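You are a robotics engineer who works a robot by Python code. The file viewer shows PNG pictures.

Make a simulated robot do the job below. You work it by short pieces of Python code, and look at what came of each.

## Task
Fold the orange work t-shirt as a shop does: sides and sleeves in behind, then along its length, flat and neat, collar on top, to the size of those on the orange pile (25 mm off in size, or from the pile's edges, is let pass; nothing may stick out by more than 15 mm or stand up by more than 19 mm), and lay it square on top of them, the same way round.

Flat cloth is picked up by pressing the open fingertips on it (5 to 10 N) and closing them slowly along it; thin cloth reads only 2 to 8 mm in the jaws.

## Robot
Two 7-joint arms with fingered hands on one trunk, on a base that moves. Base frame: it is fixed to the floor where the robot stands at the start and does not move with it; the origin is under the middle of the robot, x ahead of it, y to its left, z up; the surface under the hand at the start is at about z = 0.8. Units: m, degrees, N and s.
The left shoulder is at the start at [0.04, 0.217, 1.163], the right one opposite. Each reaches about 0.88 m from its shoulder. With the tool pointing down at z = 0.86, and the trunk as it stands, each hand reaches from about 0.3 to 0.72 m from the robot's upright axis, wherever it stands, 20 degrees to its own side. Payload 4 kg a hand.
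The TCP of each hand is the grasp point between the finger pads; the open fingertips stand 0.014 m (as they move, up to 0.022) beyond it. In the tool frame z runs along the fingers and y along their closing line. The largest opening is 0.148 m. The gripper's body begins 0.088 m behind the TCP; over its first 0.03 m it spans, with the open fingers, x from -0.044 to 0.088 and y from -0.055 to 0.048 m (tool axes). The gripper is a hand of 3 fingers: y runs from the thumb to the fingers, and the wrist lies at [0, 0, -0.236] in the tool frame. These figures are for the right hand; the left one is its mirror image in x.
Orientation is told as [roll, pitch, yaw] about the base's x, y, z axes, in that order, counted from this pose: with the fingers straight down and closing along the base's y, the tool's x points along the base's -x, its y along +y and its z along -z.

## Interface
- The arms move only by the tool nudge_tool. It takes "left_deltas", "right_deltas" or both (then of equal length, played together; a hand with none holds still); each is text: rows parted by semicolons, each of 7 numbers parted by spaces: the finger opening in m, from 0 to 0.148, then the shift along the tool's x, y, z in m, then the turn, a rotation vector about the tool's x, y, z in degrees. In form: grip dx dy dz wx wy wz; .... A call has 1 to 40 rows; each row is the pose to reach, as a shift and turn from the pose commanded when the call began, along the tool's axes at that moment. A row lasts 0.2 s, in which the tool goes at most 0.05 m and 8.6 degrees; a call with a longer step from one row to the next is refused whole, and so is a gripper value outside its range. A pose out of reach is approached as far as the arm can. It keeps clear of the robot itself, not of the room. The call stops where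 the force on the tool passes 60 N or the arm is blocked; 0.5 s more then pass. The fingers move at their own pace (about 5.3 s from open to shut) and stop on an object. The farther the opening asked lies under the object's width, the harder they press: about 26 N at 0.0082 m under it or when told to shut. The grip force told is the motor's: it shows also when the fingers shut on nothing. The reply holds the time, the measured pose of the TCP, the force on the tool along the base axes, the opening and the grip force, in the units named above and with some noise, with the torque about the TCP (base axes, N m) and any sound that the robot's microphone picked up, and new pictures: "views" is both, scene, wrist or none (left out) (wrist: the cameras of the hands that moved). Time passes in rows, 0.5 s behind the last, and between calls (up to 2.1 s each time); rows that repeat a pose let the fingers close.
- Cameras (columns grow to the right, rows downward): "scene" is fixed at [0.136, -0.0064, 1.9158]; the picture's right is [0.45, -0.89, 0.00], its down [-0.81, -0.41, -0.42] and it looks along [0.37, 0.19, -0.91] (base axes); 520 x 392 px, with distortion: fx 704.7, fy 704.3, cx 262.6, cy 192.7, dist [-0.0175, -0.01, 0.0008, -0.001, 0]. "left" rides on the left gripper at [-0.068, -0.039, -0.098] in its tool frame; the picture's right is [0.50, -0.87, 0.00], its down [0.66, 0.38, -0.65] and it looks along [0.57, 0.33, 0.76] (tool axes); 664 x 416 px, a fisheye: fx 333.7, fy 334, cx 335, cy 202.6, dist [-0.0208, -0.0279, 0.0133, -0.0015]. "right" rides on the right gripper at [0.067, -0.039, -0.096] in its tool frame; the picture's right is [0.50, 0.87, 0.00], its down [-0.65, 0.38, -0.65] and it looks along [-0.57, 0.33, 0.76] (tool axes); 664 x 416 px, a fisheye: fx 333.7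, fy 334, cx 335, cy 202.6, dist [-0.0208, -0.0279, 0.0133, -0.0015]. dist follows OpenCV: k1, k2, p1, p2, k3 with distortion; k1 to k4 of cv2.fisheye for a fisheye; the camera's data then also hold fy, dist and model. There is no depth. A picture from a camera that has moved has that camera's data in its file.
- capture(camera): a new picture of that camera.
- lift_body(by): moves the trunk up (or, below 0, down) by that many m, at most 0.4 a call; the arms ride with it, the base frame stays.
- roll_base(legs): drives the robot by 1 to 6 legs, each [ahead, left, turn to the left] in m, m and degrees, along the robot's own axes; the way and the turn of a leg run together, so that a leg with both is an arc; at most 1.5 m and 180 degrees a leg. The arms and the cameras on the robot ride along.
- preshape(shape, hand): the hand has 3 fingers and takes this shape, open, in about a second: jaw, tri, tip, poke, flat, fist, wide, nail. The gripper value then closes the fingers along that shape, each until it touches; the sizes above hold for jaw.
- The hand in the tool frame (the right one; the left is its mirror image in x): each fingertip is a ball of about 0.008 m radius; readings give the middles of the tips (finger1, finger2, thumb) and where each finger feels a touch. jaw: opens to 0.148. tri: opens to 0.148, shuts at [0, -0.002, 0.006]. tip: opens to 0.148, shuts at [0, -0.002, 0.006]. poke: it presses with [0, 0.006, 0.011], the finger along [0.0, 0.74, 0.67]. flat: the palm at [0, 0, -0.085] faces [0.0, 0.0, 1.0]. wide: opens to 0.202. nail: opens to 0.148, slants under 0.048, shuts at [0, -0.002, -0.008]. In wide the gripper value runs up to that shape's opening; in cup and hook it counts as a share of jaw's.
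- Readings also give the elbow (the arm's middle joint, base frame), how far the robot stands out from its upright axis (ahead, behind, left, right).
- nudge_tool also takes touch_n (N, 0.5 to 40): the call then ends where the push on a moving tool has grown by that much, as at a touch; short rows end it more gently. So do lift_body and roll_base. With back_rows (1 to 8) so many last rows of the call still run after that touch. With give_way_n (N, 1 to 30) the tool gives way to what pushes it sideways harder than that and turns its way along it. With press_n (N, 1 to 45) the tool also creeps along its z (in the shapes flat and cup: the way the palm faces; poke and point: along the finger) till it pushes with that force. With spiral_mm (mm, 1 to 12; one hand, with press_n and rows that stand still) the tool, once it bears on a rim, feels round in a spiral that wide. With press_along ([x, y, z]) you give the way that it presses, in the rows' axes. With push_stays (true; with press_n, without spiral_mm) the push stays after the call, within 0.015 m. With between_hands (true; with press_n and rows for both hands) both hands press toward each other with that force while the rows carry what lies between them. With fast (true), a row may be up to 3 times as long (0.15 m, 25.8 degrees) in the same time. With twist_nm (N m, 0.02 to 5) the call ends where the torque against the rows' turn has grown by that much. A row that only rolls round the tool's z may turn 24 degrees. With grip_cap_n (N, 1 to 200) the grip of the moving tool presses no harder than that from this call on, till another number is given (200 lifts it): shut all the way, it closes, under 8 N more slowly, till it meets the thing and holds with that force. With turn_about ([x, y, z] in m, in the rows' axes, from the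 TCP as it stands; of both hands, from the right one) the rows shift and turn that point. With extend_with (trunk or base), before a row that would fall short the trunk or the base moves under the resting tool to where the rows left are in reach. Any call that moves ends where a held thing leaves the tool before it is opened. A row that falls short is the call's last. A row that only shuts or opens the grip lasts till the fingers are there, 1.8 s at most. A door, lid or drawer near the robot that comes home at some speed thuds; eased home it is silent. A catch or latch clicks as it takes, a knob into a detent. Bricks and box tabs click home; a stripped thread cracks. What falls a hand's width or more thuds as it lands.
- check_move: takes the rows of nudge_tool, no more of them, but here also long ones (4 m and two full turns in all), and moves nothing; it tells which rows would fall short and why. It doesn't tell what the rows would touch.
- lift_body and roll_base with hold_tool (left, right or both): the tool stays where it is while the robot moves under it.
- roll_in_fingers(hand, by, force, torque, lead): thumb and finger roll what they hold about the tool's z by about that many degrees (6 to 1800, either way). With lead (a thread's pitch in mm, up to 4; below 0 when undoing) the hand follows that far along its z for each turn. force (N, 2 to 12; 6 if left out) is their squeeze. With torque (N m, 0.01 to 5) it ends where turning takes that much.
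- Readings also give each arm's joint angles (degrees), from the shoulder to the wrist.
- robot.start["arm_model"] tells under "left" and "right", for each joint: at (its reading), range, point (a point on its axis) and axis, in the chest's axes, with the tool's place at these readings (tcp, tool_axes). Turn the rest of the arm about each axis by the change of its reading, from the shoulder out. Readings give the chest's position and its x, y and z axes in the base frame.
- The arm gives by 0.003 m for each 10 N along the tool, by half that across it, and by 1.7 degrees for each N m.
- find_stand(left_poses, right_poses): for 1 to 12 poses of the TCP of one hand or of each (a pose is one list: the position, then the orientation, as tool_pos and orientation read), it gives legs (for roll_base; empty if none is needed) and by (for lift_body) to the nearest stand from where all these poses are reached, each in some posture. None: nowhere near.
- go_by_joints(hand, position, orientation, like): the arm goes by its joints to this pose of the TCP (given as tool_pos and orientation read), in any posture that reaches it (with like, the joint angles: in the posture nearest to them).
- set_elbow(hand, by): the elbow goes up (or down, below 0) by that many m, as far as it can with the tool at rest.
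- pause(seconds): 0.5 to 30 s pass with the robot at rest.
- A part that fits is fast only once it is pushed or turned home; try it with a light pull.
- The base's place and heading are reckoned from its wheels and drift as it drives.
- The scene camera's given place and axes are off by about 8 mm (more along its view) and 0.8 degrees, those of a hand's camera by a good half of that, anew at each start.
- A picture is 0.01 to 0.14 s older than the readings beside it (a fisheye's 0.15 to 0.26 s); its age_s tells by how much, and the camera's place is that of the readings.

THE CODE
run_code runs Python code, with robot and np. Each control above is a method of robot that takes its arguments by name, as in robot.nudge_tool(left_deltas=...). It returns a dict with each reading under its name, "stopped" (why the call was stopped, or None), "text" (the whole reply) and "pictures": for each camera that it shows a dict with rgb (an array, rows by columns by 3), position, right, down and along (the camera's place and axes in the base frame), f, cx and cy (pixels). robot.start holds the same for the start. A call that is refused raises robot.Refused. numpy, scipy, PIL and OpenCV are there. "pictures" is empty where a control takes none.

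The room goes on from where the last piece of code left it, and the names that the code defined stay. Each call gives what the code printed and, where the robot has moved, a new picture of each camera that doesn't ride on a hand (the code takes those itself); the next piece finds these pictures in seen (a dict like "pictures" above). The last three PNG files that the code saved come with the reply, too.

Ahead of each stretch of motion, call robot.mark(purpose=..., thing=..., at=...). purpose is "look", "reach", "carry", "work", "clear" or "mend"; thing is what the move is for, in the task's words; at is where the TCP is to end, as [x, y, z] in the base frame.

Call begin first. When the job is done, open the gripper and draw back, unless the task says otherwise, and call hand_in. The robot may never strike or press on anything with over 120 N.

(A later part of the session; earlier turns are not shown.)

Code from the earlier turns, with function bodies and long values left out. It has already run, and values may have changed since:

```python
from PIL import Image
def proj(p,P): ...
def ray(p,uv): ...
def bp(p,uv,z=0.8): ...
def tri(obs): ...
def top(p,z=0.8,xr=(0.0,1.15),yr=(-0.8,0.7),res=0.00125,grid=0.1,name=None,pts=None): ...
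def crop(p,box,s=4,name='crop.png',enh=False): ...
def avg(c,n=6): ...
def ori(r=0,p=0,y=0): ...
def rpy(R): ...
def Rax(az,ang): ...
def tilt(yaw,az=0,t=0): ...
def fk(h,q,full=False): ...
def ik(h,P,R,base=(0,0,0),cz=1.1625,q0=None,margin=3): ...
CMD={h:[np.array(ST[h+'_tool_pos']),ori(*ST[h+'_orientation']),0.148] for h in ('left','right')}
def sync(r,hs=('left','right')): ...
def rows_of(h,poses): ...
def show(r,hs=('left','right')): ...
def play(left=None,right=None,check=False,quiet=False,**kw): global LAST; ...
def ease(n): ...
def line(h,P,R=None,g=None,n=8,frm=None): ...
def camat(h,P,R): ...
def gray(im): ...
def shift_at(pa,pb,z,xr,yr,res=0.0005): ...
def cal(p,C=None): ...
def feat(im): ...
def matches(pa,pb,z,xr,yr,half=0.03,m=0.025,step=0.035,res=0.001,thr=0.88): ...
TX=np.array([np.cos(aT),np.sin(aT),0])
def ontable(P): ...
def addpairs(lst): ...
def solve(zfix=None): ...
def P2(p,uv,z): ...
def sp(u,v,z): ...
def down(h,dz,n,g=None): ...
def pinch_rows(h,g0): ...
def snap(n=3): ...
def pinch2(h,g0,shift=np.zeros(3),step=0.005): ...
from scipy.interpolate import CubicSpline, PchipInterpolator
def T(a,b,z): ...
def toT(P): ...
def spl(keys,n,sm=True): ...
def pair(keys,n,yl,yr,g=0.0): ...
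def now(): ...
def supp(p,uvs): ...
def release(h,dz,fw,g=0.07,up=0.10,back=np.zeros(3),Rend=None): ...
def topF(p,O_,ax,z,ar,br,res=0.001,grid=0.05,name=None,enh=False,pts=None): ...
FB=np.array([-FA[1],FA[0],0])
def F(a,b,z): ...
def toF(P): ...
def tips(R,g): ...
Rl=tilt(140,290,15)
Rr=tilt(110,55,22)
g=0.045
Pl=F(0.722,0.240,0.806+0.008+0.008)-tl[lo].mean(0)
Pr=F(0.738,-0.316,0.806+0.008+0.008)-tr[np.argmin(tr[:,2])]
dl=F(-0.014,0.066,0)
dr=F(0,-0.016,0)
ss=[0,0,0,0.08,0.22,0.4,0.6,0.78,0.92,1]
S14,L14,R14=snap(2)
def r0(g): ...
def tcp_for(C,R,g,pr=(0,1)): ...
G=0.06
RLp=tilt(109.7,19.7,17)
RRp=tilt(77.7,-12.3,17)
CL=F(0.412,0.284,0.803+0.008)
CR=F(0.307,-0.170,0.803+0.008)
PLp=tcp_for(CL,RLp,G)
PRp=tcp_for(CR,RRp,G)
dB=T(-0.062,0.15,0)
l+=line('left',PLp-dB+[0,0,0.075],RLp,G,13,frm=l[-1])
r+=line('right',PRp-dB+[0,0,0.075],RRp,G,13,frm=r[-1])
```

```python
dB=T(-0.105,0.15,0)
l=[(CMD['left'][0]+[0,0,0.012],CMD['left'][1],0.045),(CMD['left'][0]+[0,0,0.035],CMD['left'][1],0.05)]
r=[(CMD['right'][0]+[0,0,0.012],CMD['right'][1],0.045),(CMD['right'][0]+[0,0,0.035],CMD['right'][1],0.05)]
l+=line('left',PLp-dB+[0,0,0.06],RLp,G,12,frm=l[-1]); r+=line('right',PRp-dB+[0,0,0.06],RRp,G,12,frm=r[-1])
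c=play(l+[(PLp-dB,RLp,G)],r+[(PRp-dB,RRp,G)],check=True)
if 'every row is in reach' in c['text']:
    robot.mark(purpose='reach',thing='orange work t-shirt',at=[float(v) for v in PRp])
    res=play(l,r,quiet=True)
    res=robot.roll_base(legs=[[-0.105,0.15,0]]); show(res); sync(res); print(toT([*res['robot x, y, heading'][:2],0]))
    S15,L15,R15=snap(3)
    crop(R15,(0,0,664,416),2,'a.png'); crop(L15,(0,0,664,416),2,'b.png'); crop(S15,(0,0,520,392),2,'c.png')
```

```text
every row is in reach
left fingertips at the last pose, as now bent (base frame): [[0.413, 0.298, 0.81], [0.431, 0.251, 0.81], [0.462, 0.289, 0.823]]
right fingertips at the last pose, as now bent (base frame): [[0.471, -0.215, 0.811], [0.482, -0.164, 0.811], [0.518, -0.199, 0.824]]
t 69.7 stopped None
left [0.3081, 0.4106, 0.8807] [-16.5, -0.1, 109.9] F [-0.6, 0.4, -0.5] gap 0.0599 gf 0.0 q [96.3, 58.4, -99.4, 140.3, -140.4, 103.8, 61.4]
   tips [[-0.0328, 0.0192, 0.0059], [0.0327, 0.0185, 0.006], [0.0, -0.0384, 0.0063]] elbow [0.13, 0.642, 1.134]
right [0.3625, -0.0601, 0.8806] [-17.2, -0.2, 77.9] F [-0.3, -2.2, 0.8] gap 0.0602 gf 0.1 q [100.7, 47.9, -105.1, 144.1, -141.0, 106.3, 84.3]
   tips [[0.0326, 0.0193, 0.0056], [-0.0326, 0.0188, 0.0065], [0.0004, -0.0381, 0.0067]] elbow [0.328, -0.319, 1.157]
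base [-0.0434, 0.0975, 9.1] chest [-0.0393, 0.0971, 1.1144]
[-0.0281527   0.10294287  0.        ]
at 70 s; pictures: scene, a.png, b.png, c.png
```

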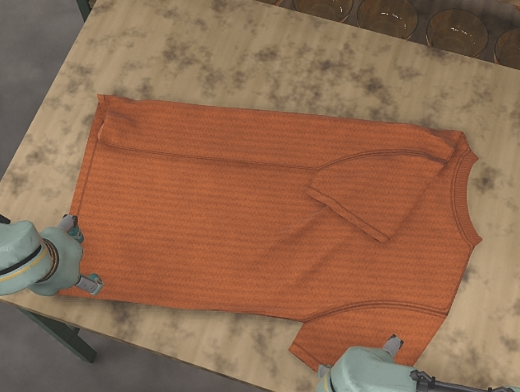

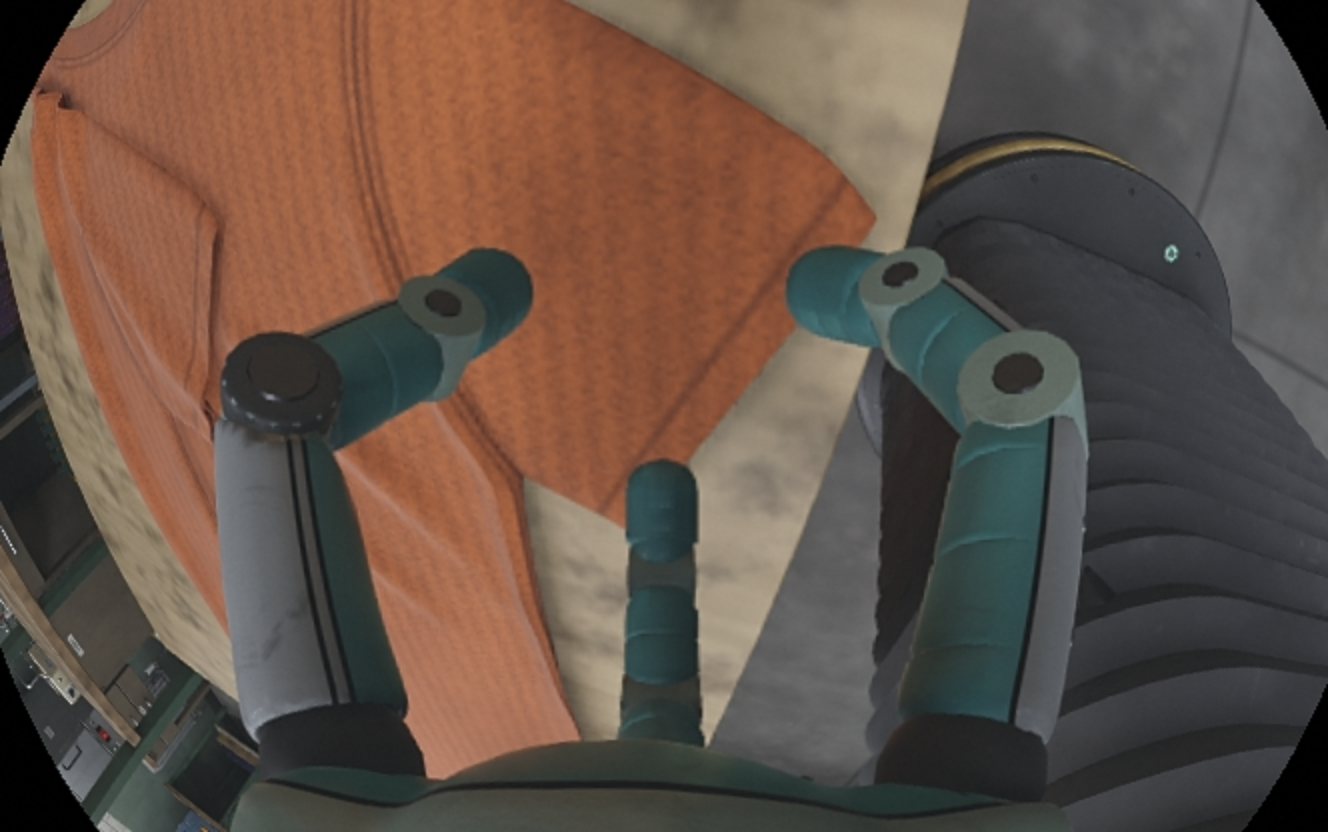

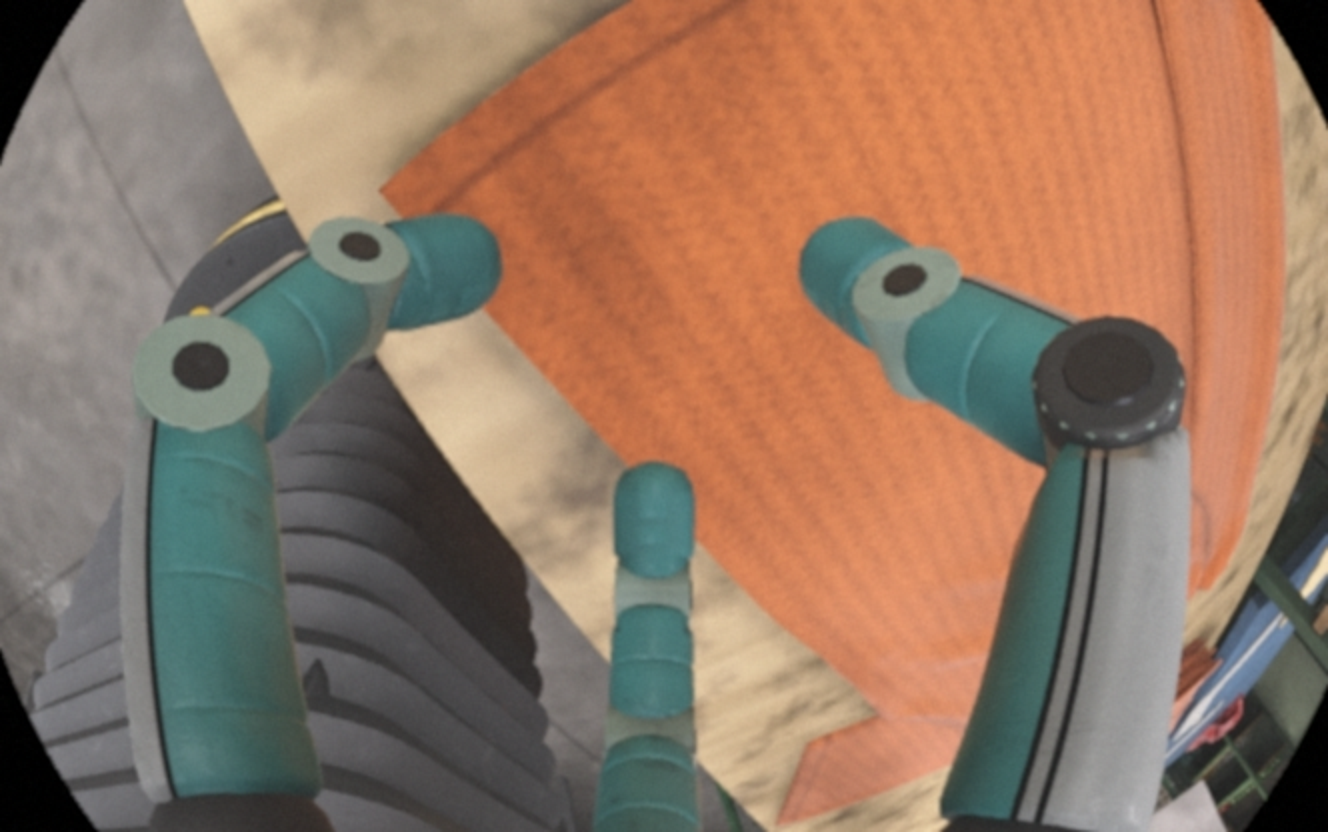

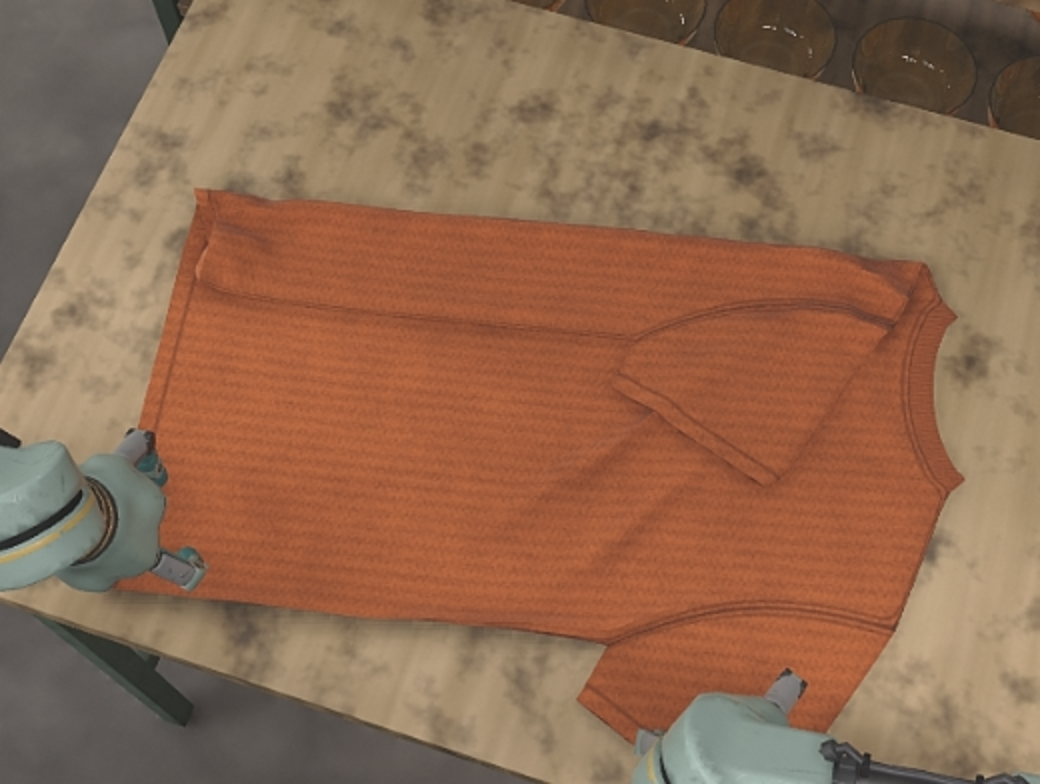

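```python
for nm,p,uv in [('hemB',L15,(378,189)),('sideB',L15,(600,440)),('hem',L15,(635,0)),('tip',R15,(877,219)),('cuff',R15,(790,335)),('cuff2',R15,(700,448)),('top',R15,(700,75)),('pit',R15,(524,476))]:
    print(nm,toF(P2(p,uv,0.804)).round(4))
for nm,uv in dict(pitB=(608,643),cuffB=(580,700),foldhem=(196,188),foldsh=(921,262),neckA=(958,317),neckB=(965,480)).items(): print(nm,toF(P2(S15,uv,0.805)).round(4))
for p in (L15,R15):
    ms=[m for m in matches(S15,p,0.802,(0.2,1.1),(-0.5,0.7),half=0.022,step=0.02,thr=0.85) if 0.32<m[2]@TX<0.98]
    if ms:
        d=np.array([toF(bp(cal(p),m[1],.802)[0]-m[2]) for m in ms]); print(p['cam'],len(ms),np.median(d,0).round(4),d.std(0).round(4))
a=topF(L15,(0,0),19.7,0.804,(0.24,0.54),(0.1,0.4),0.0004,0.02)
b=topF(R15,(0,0),19.7,0.804,(0.24,0.54),(-0.33,-0.03),0.0004,0.02,enh=True)
Image.fromarray(np.hstack([a,b])).save('a.png')
```

```text
hemB [0.3939 0.3316 0.804 ]
sideB [0.3956 0.2277 0.804 ]
hem [0.4751 0.3339 0.804 ]
tip [ 0.2777 -0.1994  0.804 ]
cuff [ 0.3008 -0.1595  0.804 ]
cuff2 [ 0.3295 -0.1119  0.804 ]
top [ 0.3292 -0.2381  0.804 ]
pit [ 0.403  -0.0851  0.804 ]
pitB [ 0.4071 -0.0794  0.805 ]
cuffB [ 0.3596 -0.0627  0.805 ]
foldhem [0.7756 0.3376 0.805 ]
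foldsh [ 0.7864 -0.3194  0.805 ]
neckA [ 0.7353 -0.3524  0.805 ]
neckB [ 0.5826 -0.3589  0.805 ]
left 119 [-0.0032  0.0077  0.    ] [0.0062 0.006  0.    ]
right 177 [-0.0056 -0.0021  0.    ] [0.0066 0.0034 0.    ]
at 70 s; pictures: a.png
```

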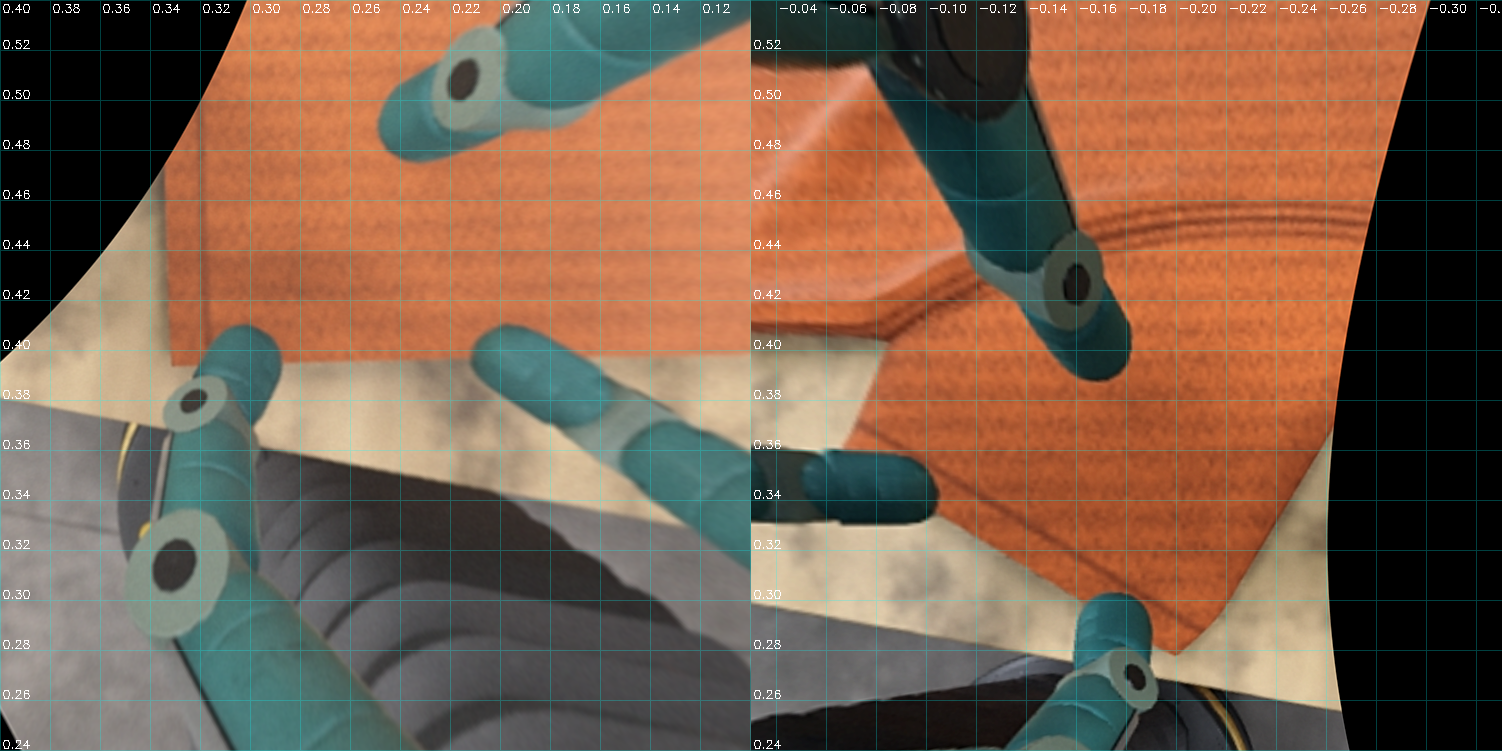

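```python
CL=F(0.411,0.285,0.803+0.008); CR=F(0.3135,-0.1666,0.803+0.008)
RRp=tilt(79,-11,17)
PLp=tcp_for(CL,RLp,G); PRp=tcp_for(CR,RRp,G)
l=line('left',PLp+[0,0,0.006],RLp,G,5)+[(PLp+[0,0,0.002],RLp,G),(PLp-[0,0,0.001],RLp,G)]
r=line('right',PRp+[0,0,0.006],RRp,G,5)+[(PRp+[0,0,0.002],RRp,G),(PRp-[0,0,0.001],RRp,G)]
res=play(l,r)
def edge_pinch(h,R,g0,inward,share,hold=2,pr=(0,1)):
    "close with the pair kept on its line and at its height; the pair's middle drifts inward by share of one tip's travel"
    P0=CMD[h][0]; C0=P0+tips(R,g0)[list(pr)].mean(0); out=[(P0,R,g0)]*hold
    for g in list(np.arange(g0-0.005,0.009,-0.005))+[0.0,0.0]:
        ge=max(g,0.005); C=C0+inward*share*0.866*(r0(g0)-r0(ge))
        out.append((tcp_for(C,R,ge,pr),R,float(g)))
    return out
robot.mark(purpose='work',thing='orange work t-shirt',at=[float(v) for v in PRp])
res=play(edge_pinch('left',RLp,G,-FB,1.0),edge_pinch('right',RRp,G,F(0.51,0.86,0),0.4),press_n=6)
S16,L16,R16=snap(2)
crop(R16,(0,0,664,416),2,'a.png'); crop(L16,(0,0,664,416),2,'b.png'); crop(S16,(0,0,520,392),2,'c.png')
```

```text
t 71.5 stopped None
left [0.3062, 0.4127, 0.8222] [-17.0, -0.1, 109.9] F [-0.7, 0.0, 1.4] gap 0.0599 gf 0.1 q [87.4, 58.2, -103.0, 139.2, -150.3, 99.3, 65.1]
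   tips [[-0.0328, 0.0192, 0.0059], [0.0327, 0.0185, 0.006], [0.0, -0.0384, 0.0063]] elbow [0.131, 0.641, 1.099]
right [0.3671, -0.0544, 0.8224] [-17.0, -0.1, 78.9] F [0.5, -2.3, 2.4] gap 0.0602 gf 0.1 q [92.3, 46.2, -109.6, 141.1, -151.0, 103.1, 86.2]
   tips [[0.0326, 0.0193, 0.0056], [-0.0326, 0.0188, 0.0065], [0.0004, -0.0381, 0.0067]] elbow [0.337, -0.31, 1.116]
base [-0.0434, 0.0974, 9.1] chest [-0.0398, 0.0973, 1.1145]
   left joints allow a turn about the tool's z of [260.0, -130.0]
   right joints allow a turn about the tool's z of [100.0, -290.0]
t 74.9 stopped None
left [0.3047, 0.3875, 0.8115] [-17.1, -0.2, 109.9] F [-0.1, 2.8, 7.6] gap 0.0227 gf 26.0 q [85.3, 53.2, -103.4, 139.9, -153.9, 102.0, 69.6]
   tips [[-0.009, 0.0026, 0.0009], [0.0095, 0.001, 0.001], [0.0, -0.0113, 0.0011]] elbow [0.158, 0.625, 1.088]
right [0.3572, -0.042, 0.8171] [-17.1, -0.1, 78.9] F [-0.7, -2.4, 8.4] gap 0.0 gf 26.3 q [90.9, 43.4, -109.6, 141.9, -152.9, 104.9, 89.0]
   tips [[0.0088, 0.0029, 0.0067], [-0.0066, 0.0021, 0.0064], [-0.0004, -0.0091, 0.0073]] elbow [0.346, -0.295, 1.11]
base [-0.0434, 0.0974, 9.1] chest [-0.0409, 0.0976, 1.1145]
   left joints allow a turn about the tool's z of [270.0, -120.0]
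   right joints allow a turn about the tool's z of [100.0, -290.0]
at 75 s; pictures: scene, a.png, b.png, c.png
```

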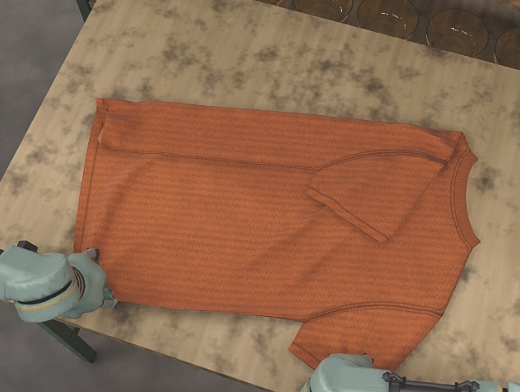

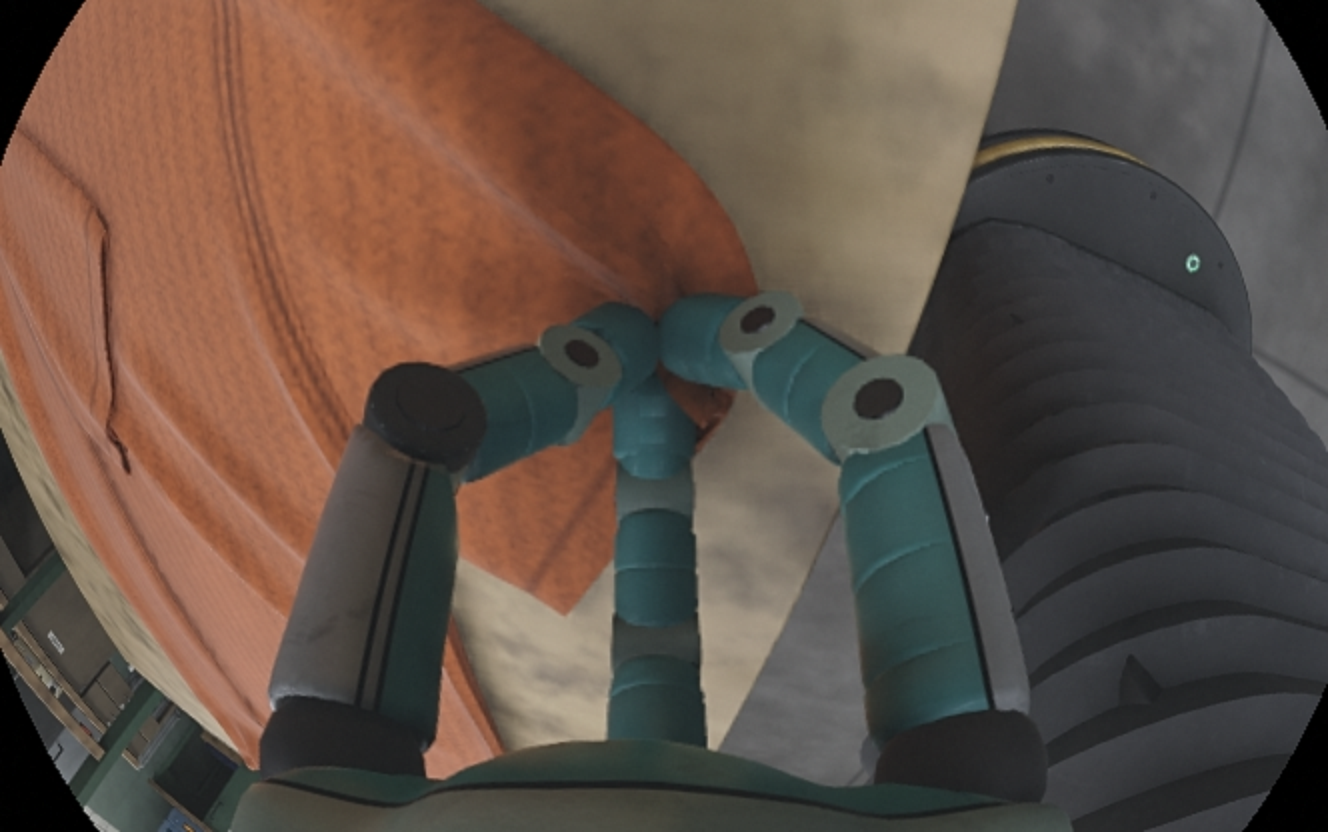

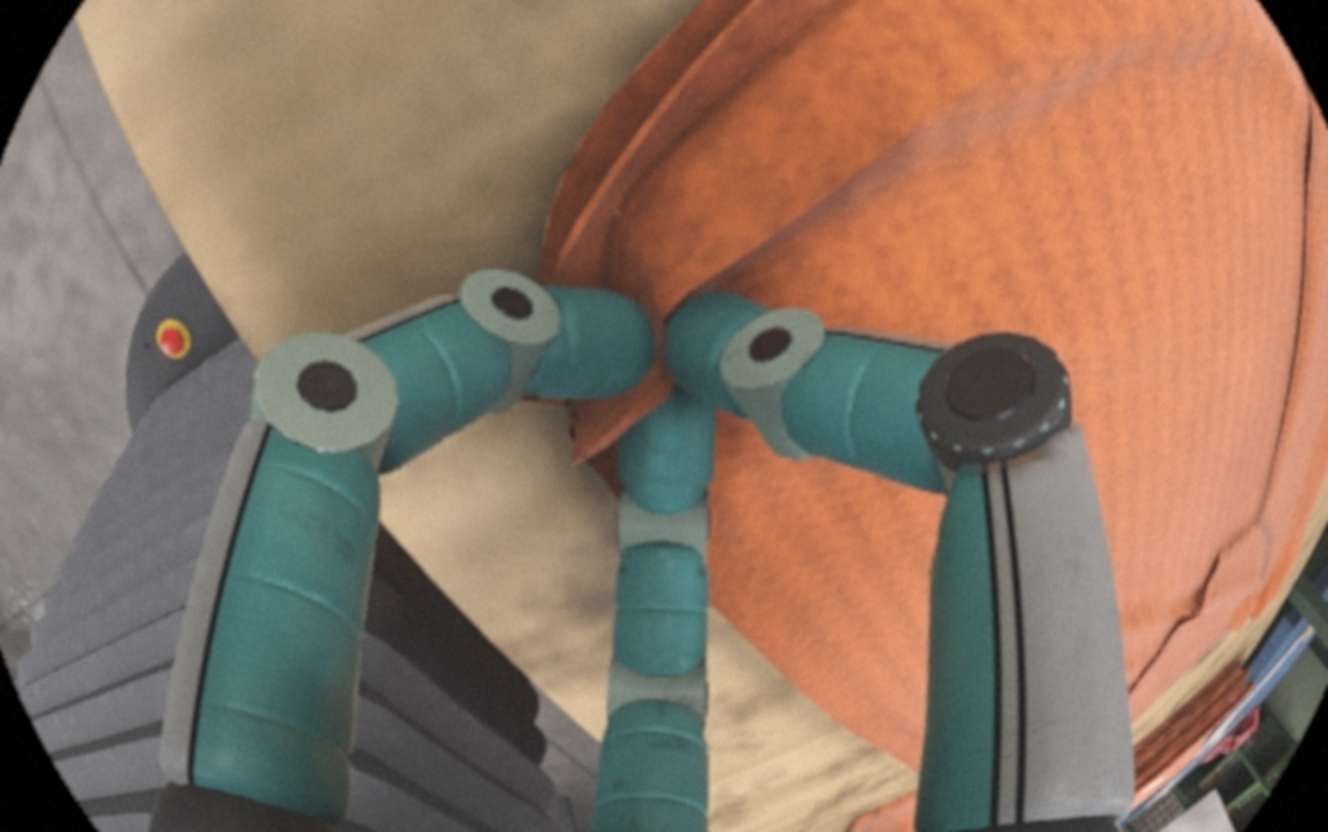

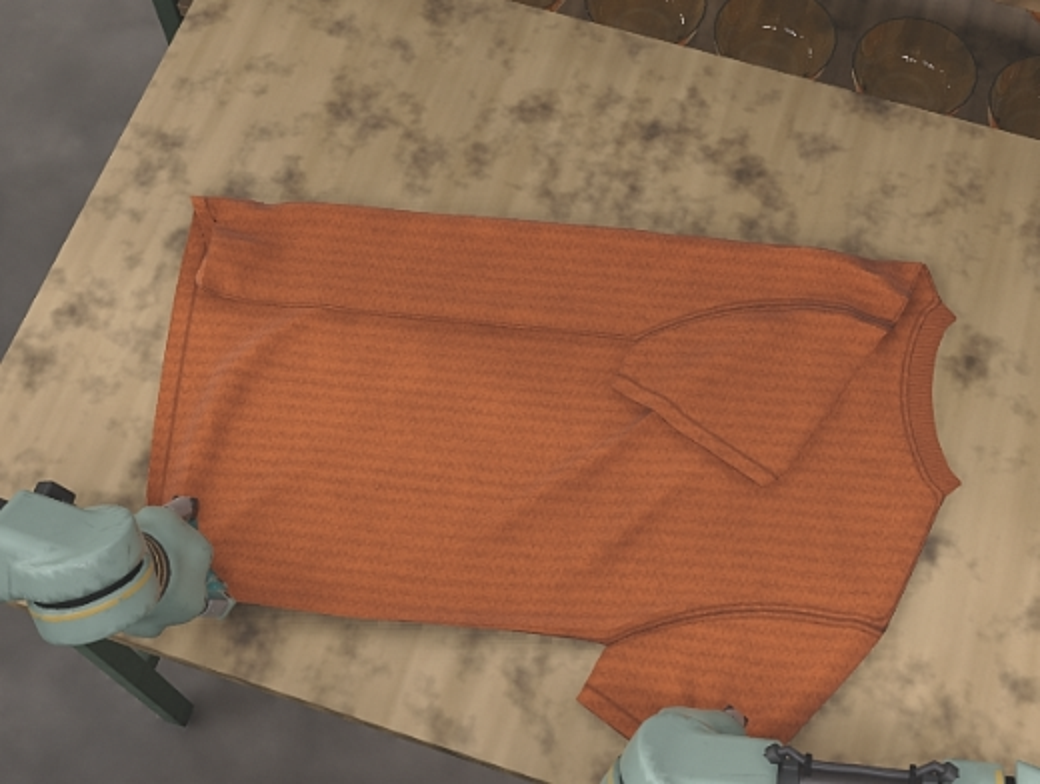

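```python
def path(h,keys,n,g=0.0,sm=True):
    "keys: a,b,z in frame F, yaw, tilt azimuth, tilt"
    return [(F(*k[:3]),tilt(k[3],k[4],k[5]),g) for k in spl(keys,n,sm)]
def path2(kl,kr,n,g=0.0,ts=None):
    kl=np.array(kl,float); kr=np.array(kr,float); ts=np.linspace(0,1,len(kl)) if ts is None else ts
    return [[(F(*k[:3]),tilt(k[3],k[4],k[5]),g) for k in PchipInterpolator(ts,ks)(ease(n))] for ks in (kl,kr)]
pl,pr=toF(CMD['left'][0]),toF(CMD['right'][0]); print(pl,pr)
kl=[[*pl,109.8,19.7,17],[0.432,0.263,0.845,109.8,19.7,10],[0.465,0.264,0.872,109.8,19.7,0],[0.497,0.265,0.884,109.8,19.7,-10]]
kr=[[*pr,79,-11,17],[0.365,-0.161,0.885,86,-4,15],[0.44,-0.162,0.955,97,7,11],[0.505,-0.163,0.985,109,19,6]]
l,r=path2(kl,kr,12)
c=play(l,r,check=True)
if 'every row is in reach' in c['text']:
    robot.mark(purpose='work',thing='orange work t-shirt',at=[float(v) for v in r[-1][0]])
    res=play(l,r)
    S17,L17,R17=snap(2)
    crop(R17,(0,0,664,416),2,'a.png'); crop(L17,(0,0,664,416),2,'b.png'); crop(S17,(0,0,520,392),2,'c.png')
```

```text
[0.41749049 0.26210691 0.8115    ] [ 0.32213528 -0.15995219  0.8171    ]
every row is in reach
left fingertips at the last pose, as now bent (base frame): [[0.372, 0.425, 0.88], [0.38, 0.408, 0.88], [0.388, 0.421, 0.878]]
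right fingertips at the last pose, as now bent (base frame): [[0.531, 0.007, 0.976], [0.527, 0.022, 0.976], [0.539, 0.019, 0.976]]
t 78.1 stopped None
left [0.3783, 0.4168, 0.8808] [9.8, 0.2, 109.8] F [-0.3, -1.1, -0.5] gap 0.0185 gf 26.3 q [95.4, 47.0, -97.8, 100.6, -113.4, 108.8, 28.8]
   tips [[-0.0086, 0.0032, 0.0016], [0.0089, 0.0018, 0.0022], [-0.0004, -0.0112, 0.0016]] elbow [0.191, 0.602, 1.137]
right [0.5309, 0.0168, 0.9823] [-5.9, 0.0, 109.2] F [-0.2, -0.6, 0.0] gap 0.0 gf 26.0 q [109.0, 32.5, -101.1, 90.6, -110.4, 102.5, 14.4]
   tips [[0.0088, 0.0029, 0.0067], [-0.0074, 0.0011, 0.0054], [-0.0009, -0.0064, 0.0066]] elbow [0.36, -0.233, 1.215]
base [-0.0434, 0.0974, 9.1] chest [-0.0384, 0.0978, 1.1144]
   left joints allow a turn about the tool's z of [200.0, -170.0]
   right joints allow a turn about the tool's z of [180.0, -180.0]
at 79 s; pictures: scene, a.png, b.png, c.png
```

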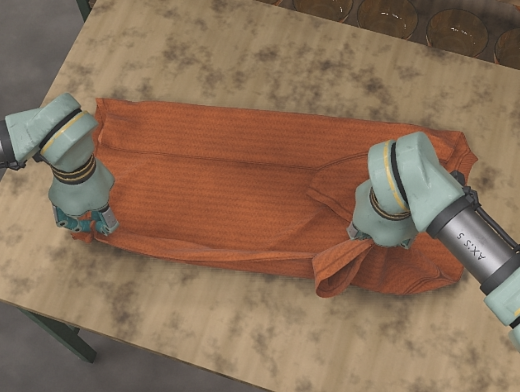

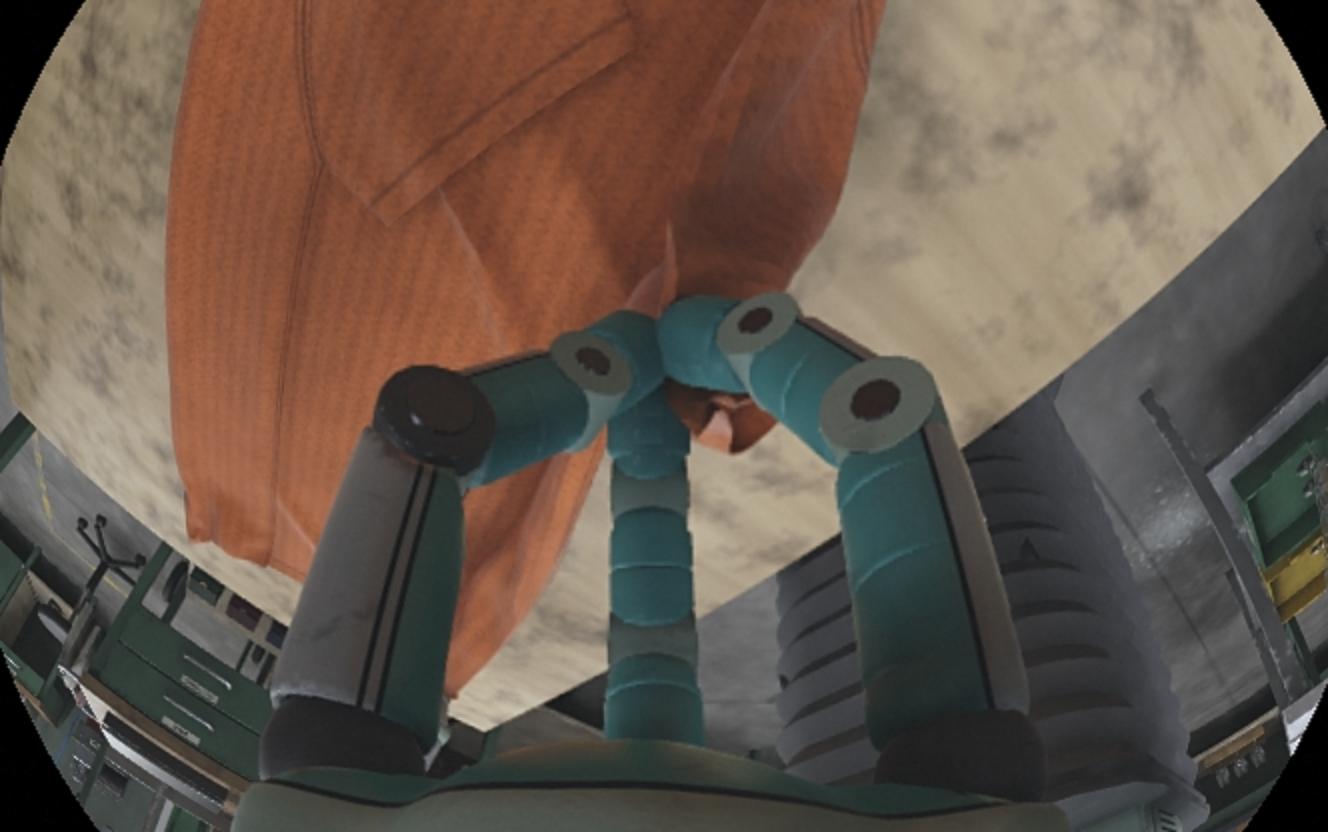

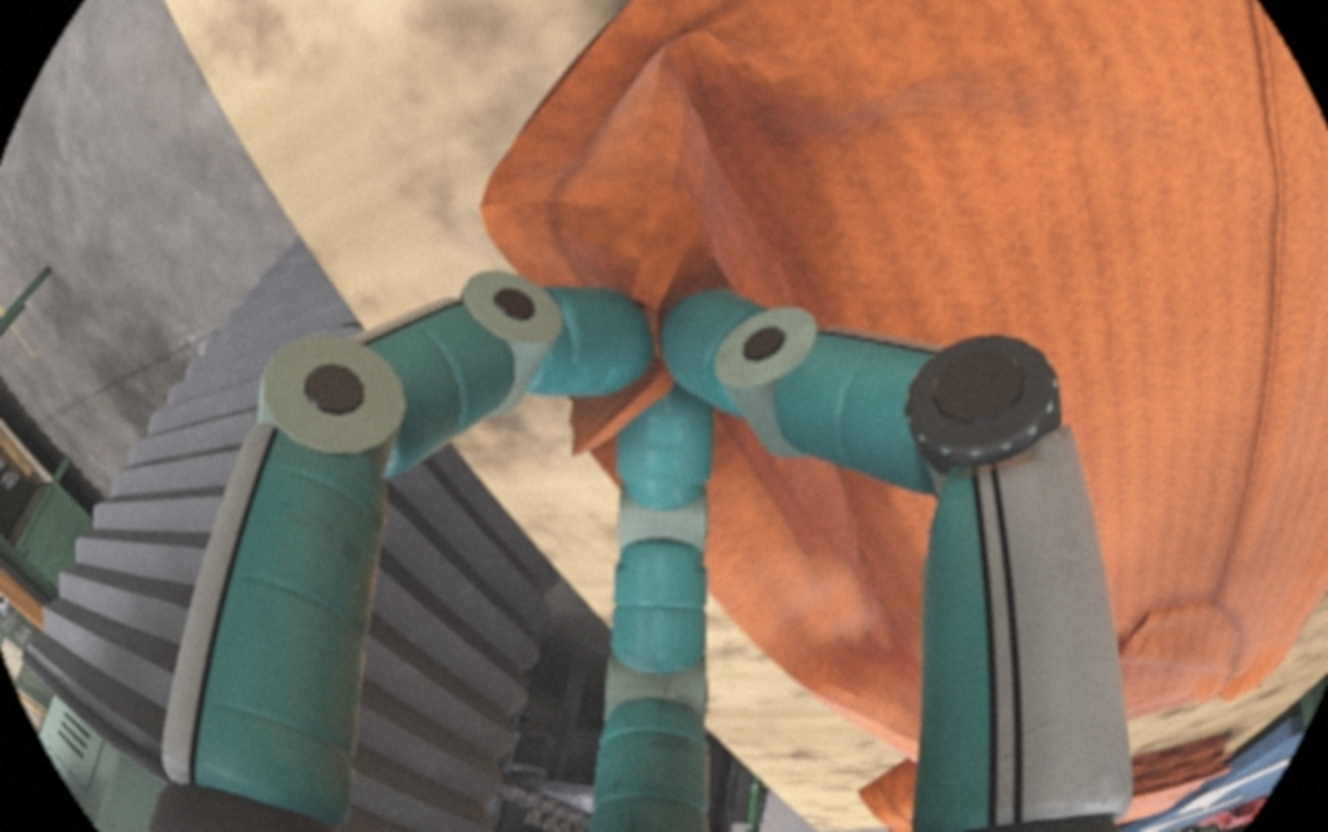

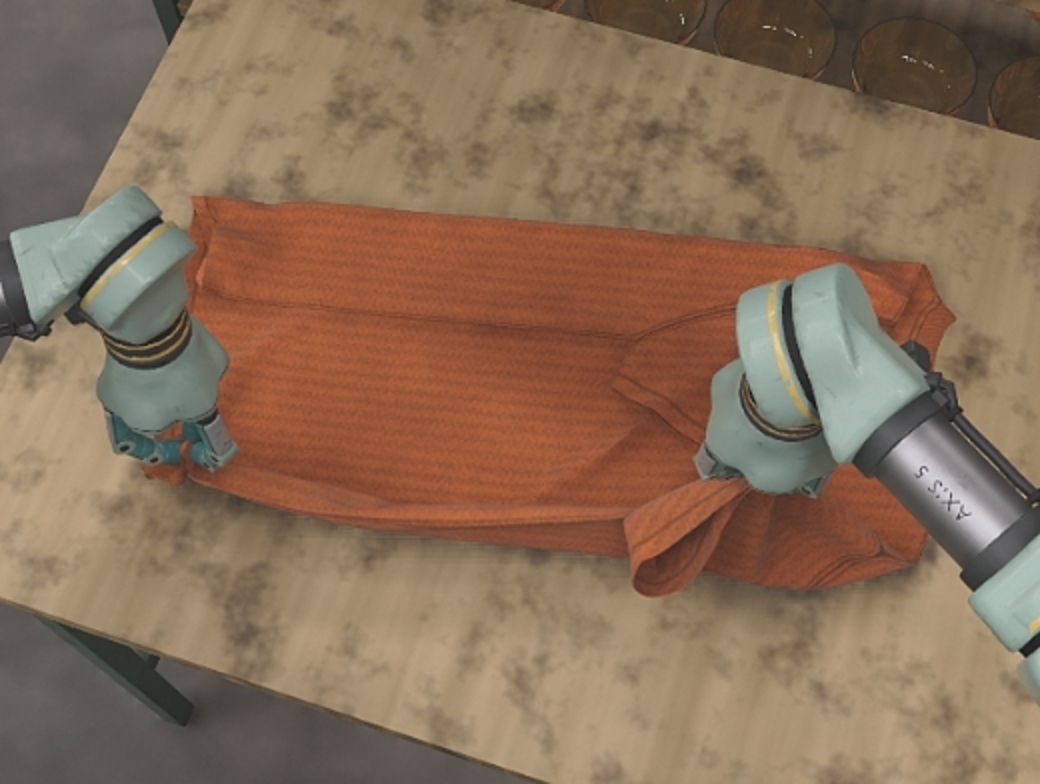

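```python
res=robot.roll_base(legs=[[0.10,0,0]],hold_tool='both'); sync(res); print(res['stopped'],toT([*res['robot x, y, heading'][:2],0]))
pl,pr=toF(CMD['left'][0]),toF(CMD['right'][0]); print(pl,pr)
kl=[[*pl,109.8,19.7,-10],[0.527,0.267,0.877,109.8,19.7,-21],[0.553,0.270,0.861,109.8,19.7,-31],[0.572,0.272,0.842,109.8,19.7,-40]]
kr=[[*pr,109,19,6],[0.57,-0.164,0.955,120,30,2],[0.635,-0.166,0.90,130,40,-2],[0.683,-0.168,0.85,138,48,-6]]
l,r=path2(kl,kr,12)
c=play(l,r,check=True)
if 'every row is in reach' in c['text']:
    robot.mark(purpose='work',thing='orange work t-shirt',at=[float(v) for v in r[-1][0]])
    res=play(l,r)
    S18,L18,R18=snap(2)
    crop(R18,(0,0,664,416),2,'a.png'); crop(L18,(0,0,664,416),2,'b.png'); topF(S18,(0,0),19.7,0.806,(0.35,0.85),(-0.42,0.4),0.0007,name='c.png',enh=True)
```

```text
None [0.07405082 0.1051084  0.        ]
[0.49534853 0.26566987 0.8809    ] [ 0.50403123 -0.16188137  0.9825    ]
every row is in reach
left fingertips at the last pose, as now bent (base frame): [[0.441, 0.456, 0.842], [0.448, 0.44, 0.841], [0.454, 0.452, 0.833]]
right fingertips at the last pose, as now bent (base frame): [[0.704, 0.063, 0.844], [0.694, 0.075, 0.845], [0.704, 0.076, 0.843]]
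t 86.6 stopped None
left [0.4473, 0.4494, 0.8418] [40.0, 0.0, 110.0] F [-0.3, -2.0, 0.3] gap 0.0182 gf 26.2 q [90.7, 38.1, -109.4, 72.2, -101.6, 127.0, -2.7]
   tips [[-0.0085, 0.0031, 0.002], [0.0075, 0.0022, 0.0022], [-0.0004, -0.0112, 0.0016]] elbow [0.33, 0.58, 1.109]
right [0.7001, 0.0716, 0.85] [6.0, 0.0, 138.0] F [0.0, 0.4, 0.0] gap 0.0 gf 25.7 q [94.8, 10.9, -110.7, 48.2, -105.2, 101.7, -35.8]
   tips [[0.008, 0.0022, 0.0062], [-0.0074, 0.0011, 0.0054], [-0.0009, -0.0064, 0.0066]] elbow [0.493, -0.08, 1.135]
base [0.0572, 0.1151, 8.7] chest [0.06, 0.1139, 1.1144]
   left joints allow a turn about the tool's z of [160.0, -180.0]
   right joints allow a turn about the tool's z of [210.0, -130.0]
at 87 s; pictures: scene, a.png, b.png, c.png
```

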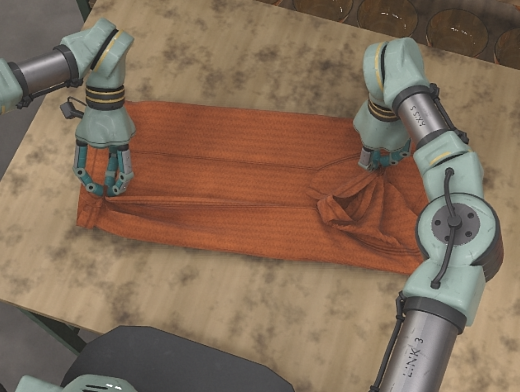

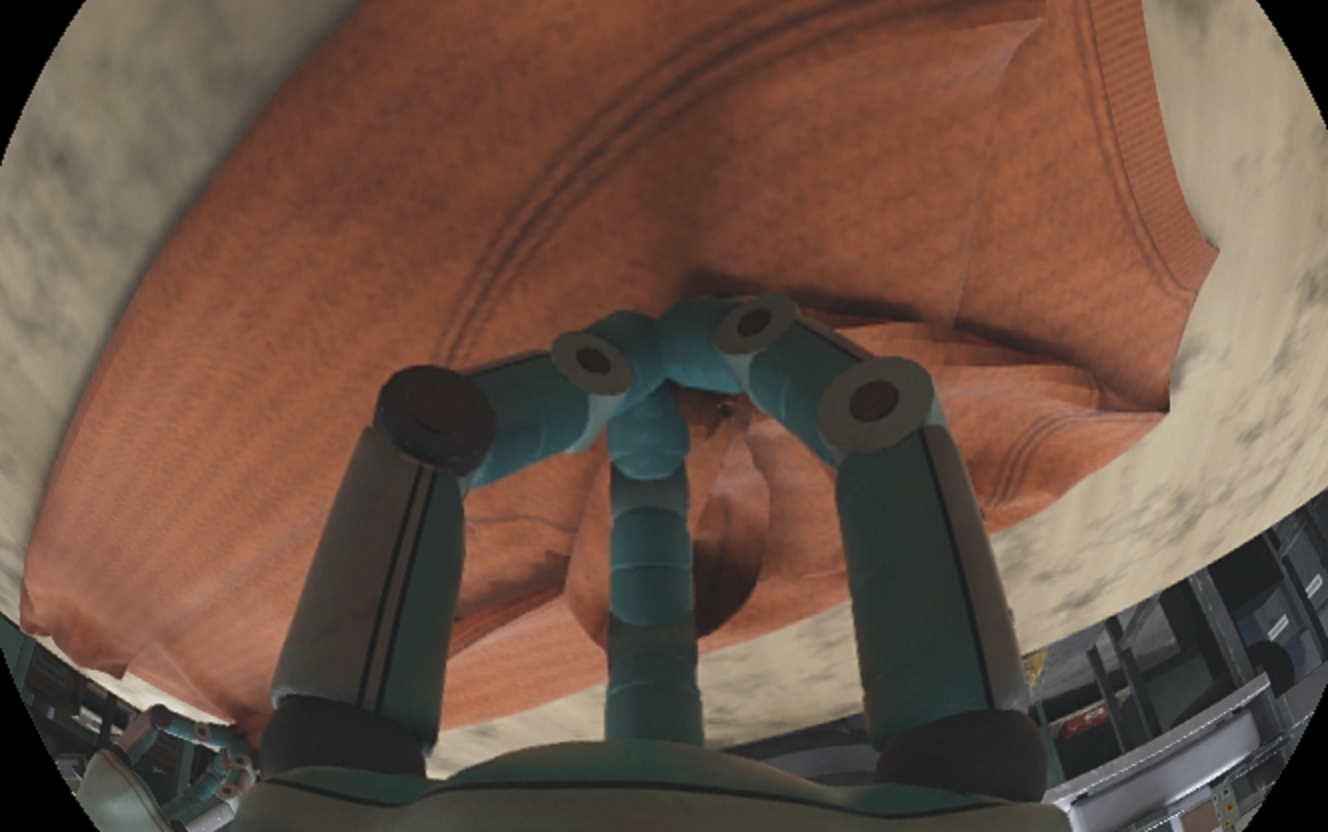

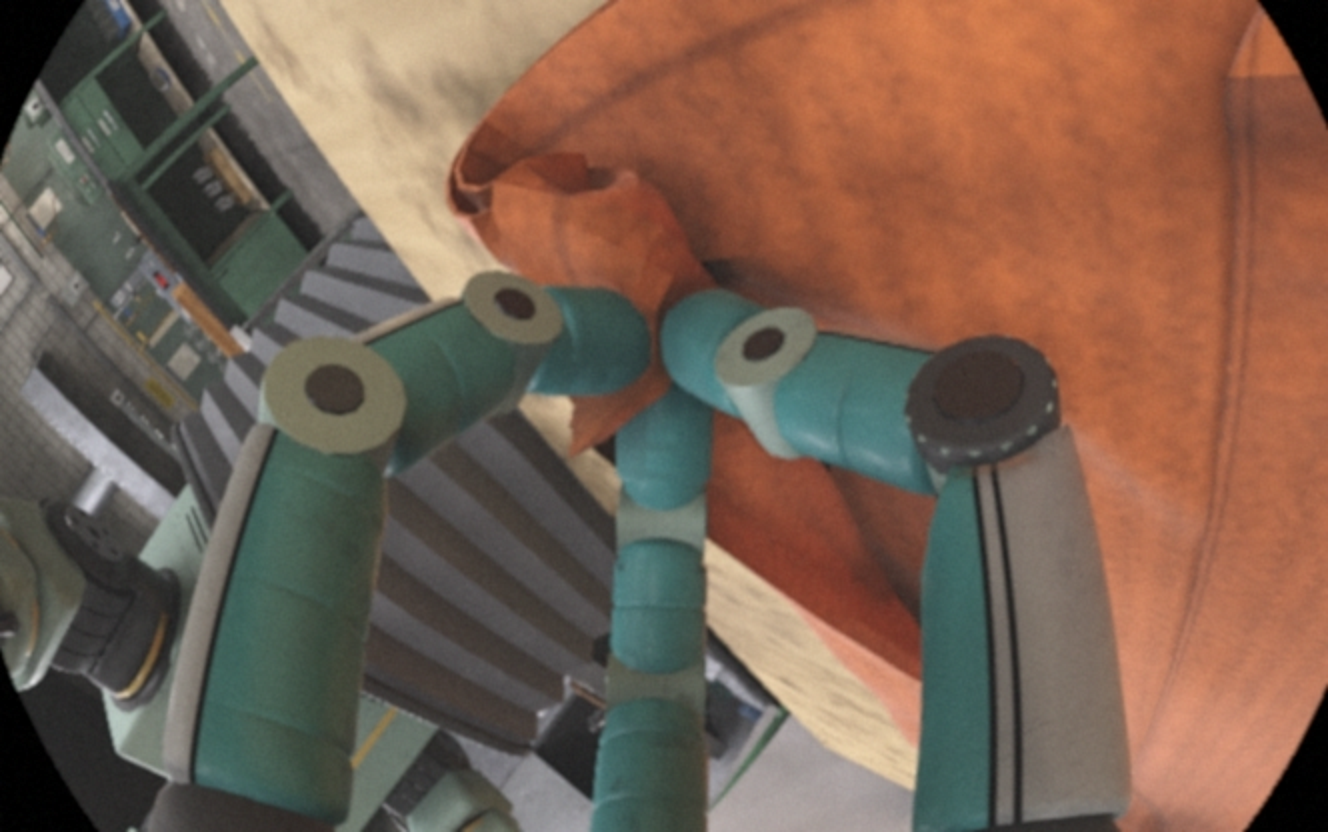

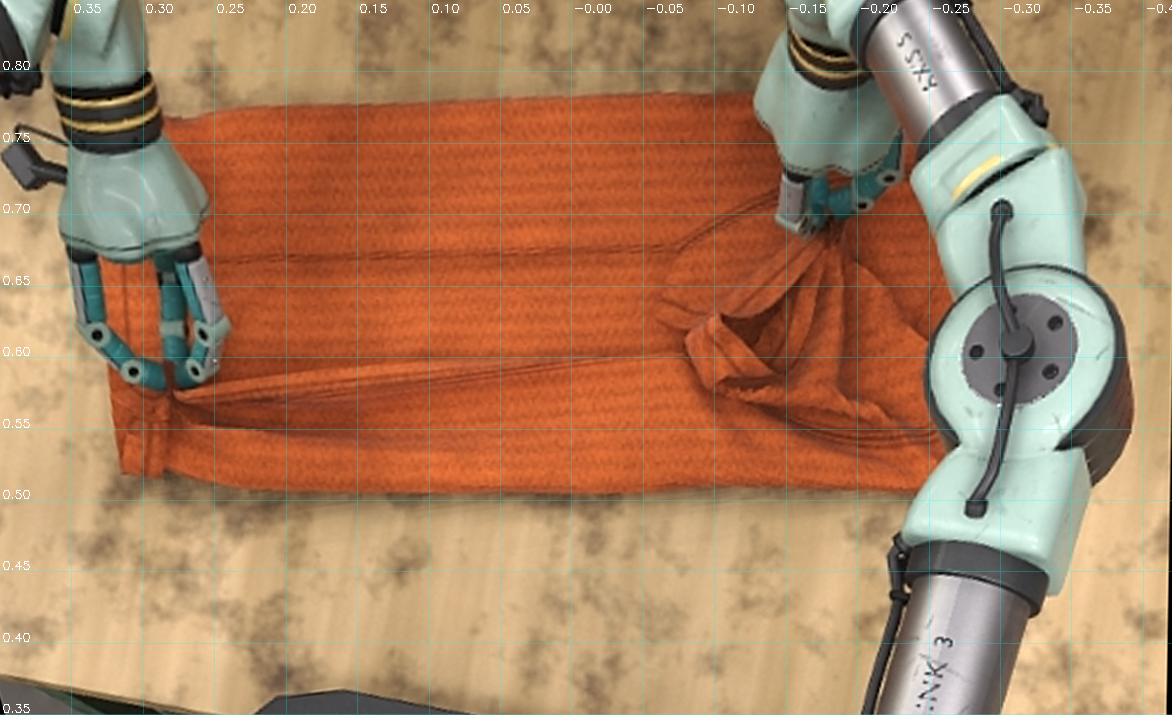

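```python
Rl=CMD['left'][1]; Rr=CMD['right'][1]
Pl=F(0.571,0.276,0.833); Pr=F(0.704,-0.176,0.830)
l=line('left',Pl,n=5); r=line('right',Pr,tilt(138,48,-2),n=5); Rr=r[-1][1]
for i,gg in enumerate((0.012,0.018,0.024,0.03,0.036,0.042)):
    l.append((Pl+F(0.002*i,0,0.0018*i),Rl,gg)); r.append((Pr,Rr,gg))
l+=line('left',F(0.59,0.30,0.90),tilt(125,19.7,-15),0.045,6,frm=l[-1]); r+=line('right',F(0.69,-0.20,0.91),ori(0,0,130),0.045,6,frm=r[-1])
c=play(l,r,check=True)
if 'every row is in reach' in c['text']:
    robot.mark(purpose='clear',thing='orange work t-shirt',at=[float(v) for v in r[-1][0]])
    res=play(l,r)
    S19,L19,R19=snap(3)
    crop(R19,(0,0,664,416),2,'a.png'); crop(L19,(0,0,664,416),2,'b.png'); topF(S19,(0,0),19.7,0.806,(0.35,0.85),(-0.42,0.4),0.0007,name='c.png',enh=True)
```

```text
every row is in reach
left fingertips at the last pose, as now bent (base frame): [[0.447, 0.487, 0.899], [0.457, 0.474, 0.898], [0.463, 0.488, 0.895]]
right fingertips at the last pose, as now bent (base frame): [[0.721, 0.036, 0.904], [0.712, 0.049, 0.905], [0.722, 0.048, 0.904]]
t 91.4 stopped None
left [0.4551, 0.4816, 0.8995] [14.5, -3.9, 124.5] F [0.3, -0.3, -0.4] gap 0.0442 gf 0.0 q [98.8, 51.7, -100.5, 96.5, -111.5, 115.7, 31.7]
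   tips [[-0.026, 0.0146, 0.0061], [0.0265, 0.0155, 0.0069], [-0.0004, -0.0304, 0.0058]] elbow [0.263, 0.636, 1.148]
right [0.7178, 0.0438, 0.9097] [0.3, -0.2, 130.0] F [-0.4, 0.2, -0.3] gap 0.0454 gf 0.0 q [100.3, 17.6, -108.2, 53.3, -104.3, 101.2, -29.1]
   tips [[0.0278, 0.0151, 0.0061], [-0.0266, 0.0147, 0.0061], [-0.0006, -0.03, 0.0061]] elbow [0.489, -0.123, 1.17]
base [0.0572, 0.115, 8.7] chest [0.0598, 0.114, 1.1144]
   left joints allow a turn about the tool's z of [200.0, -170.0]
   right joints allow a turn about the tool's z of [210.0, -140.0]
at 91 s; pictures: scene, a.png, b.png, c.png
```

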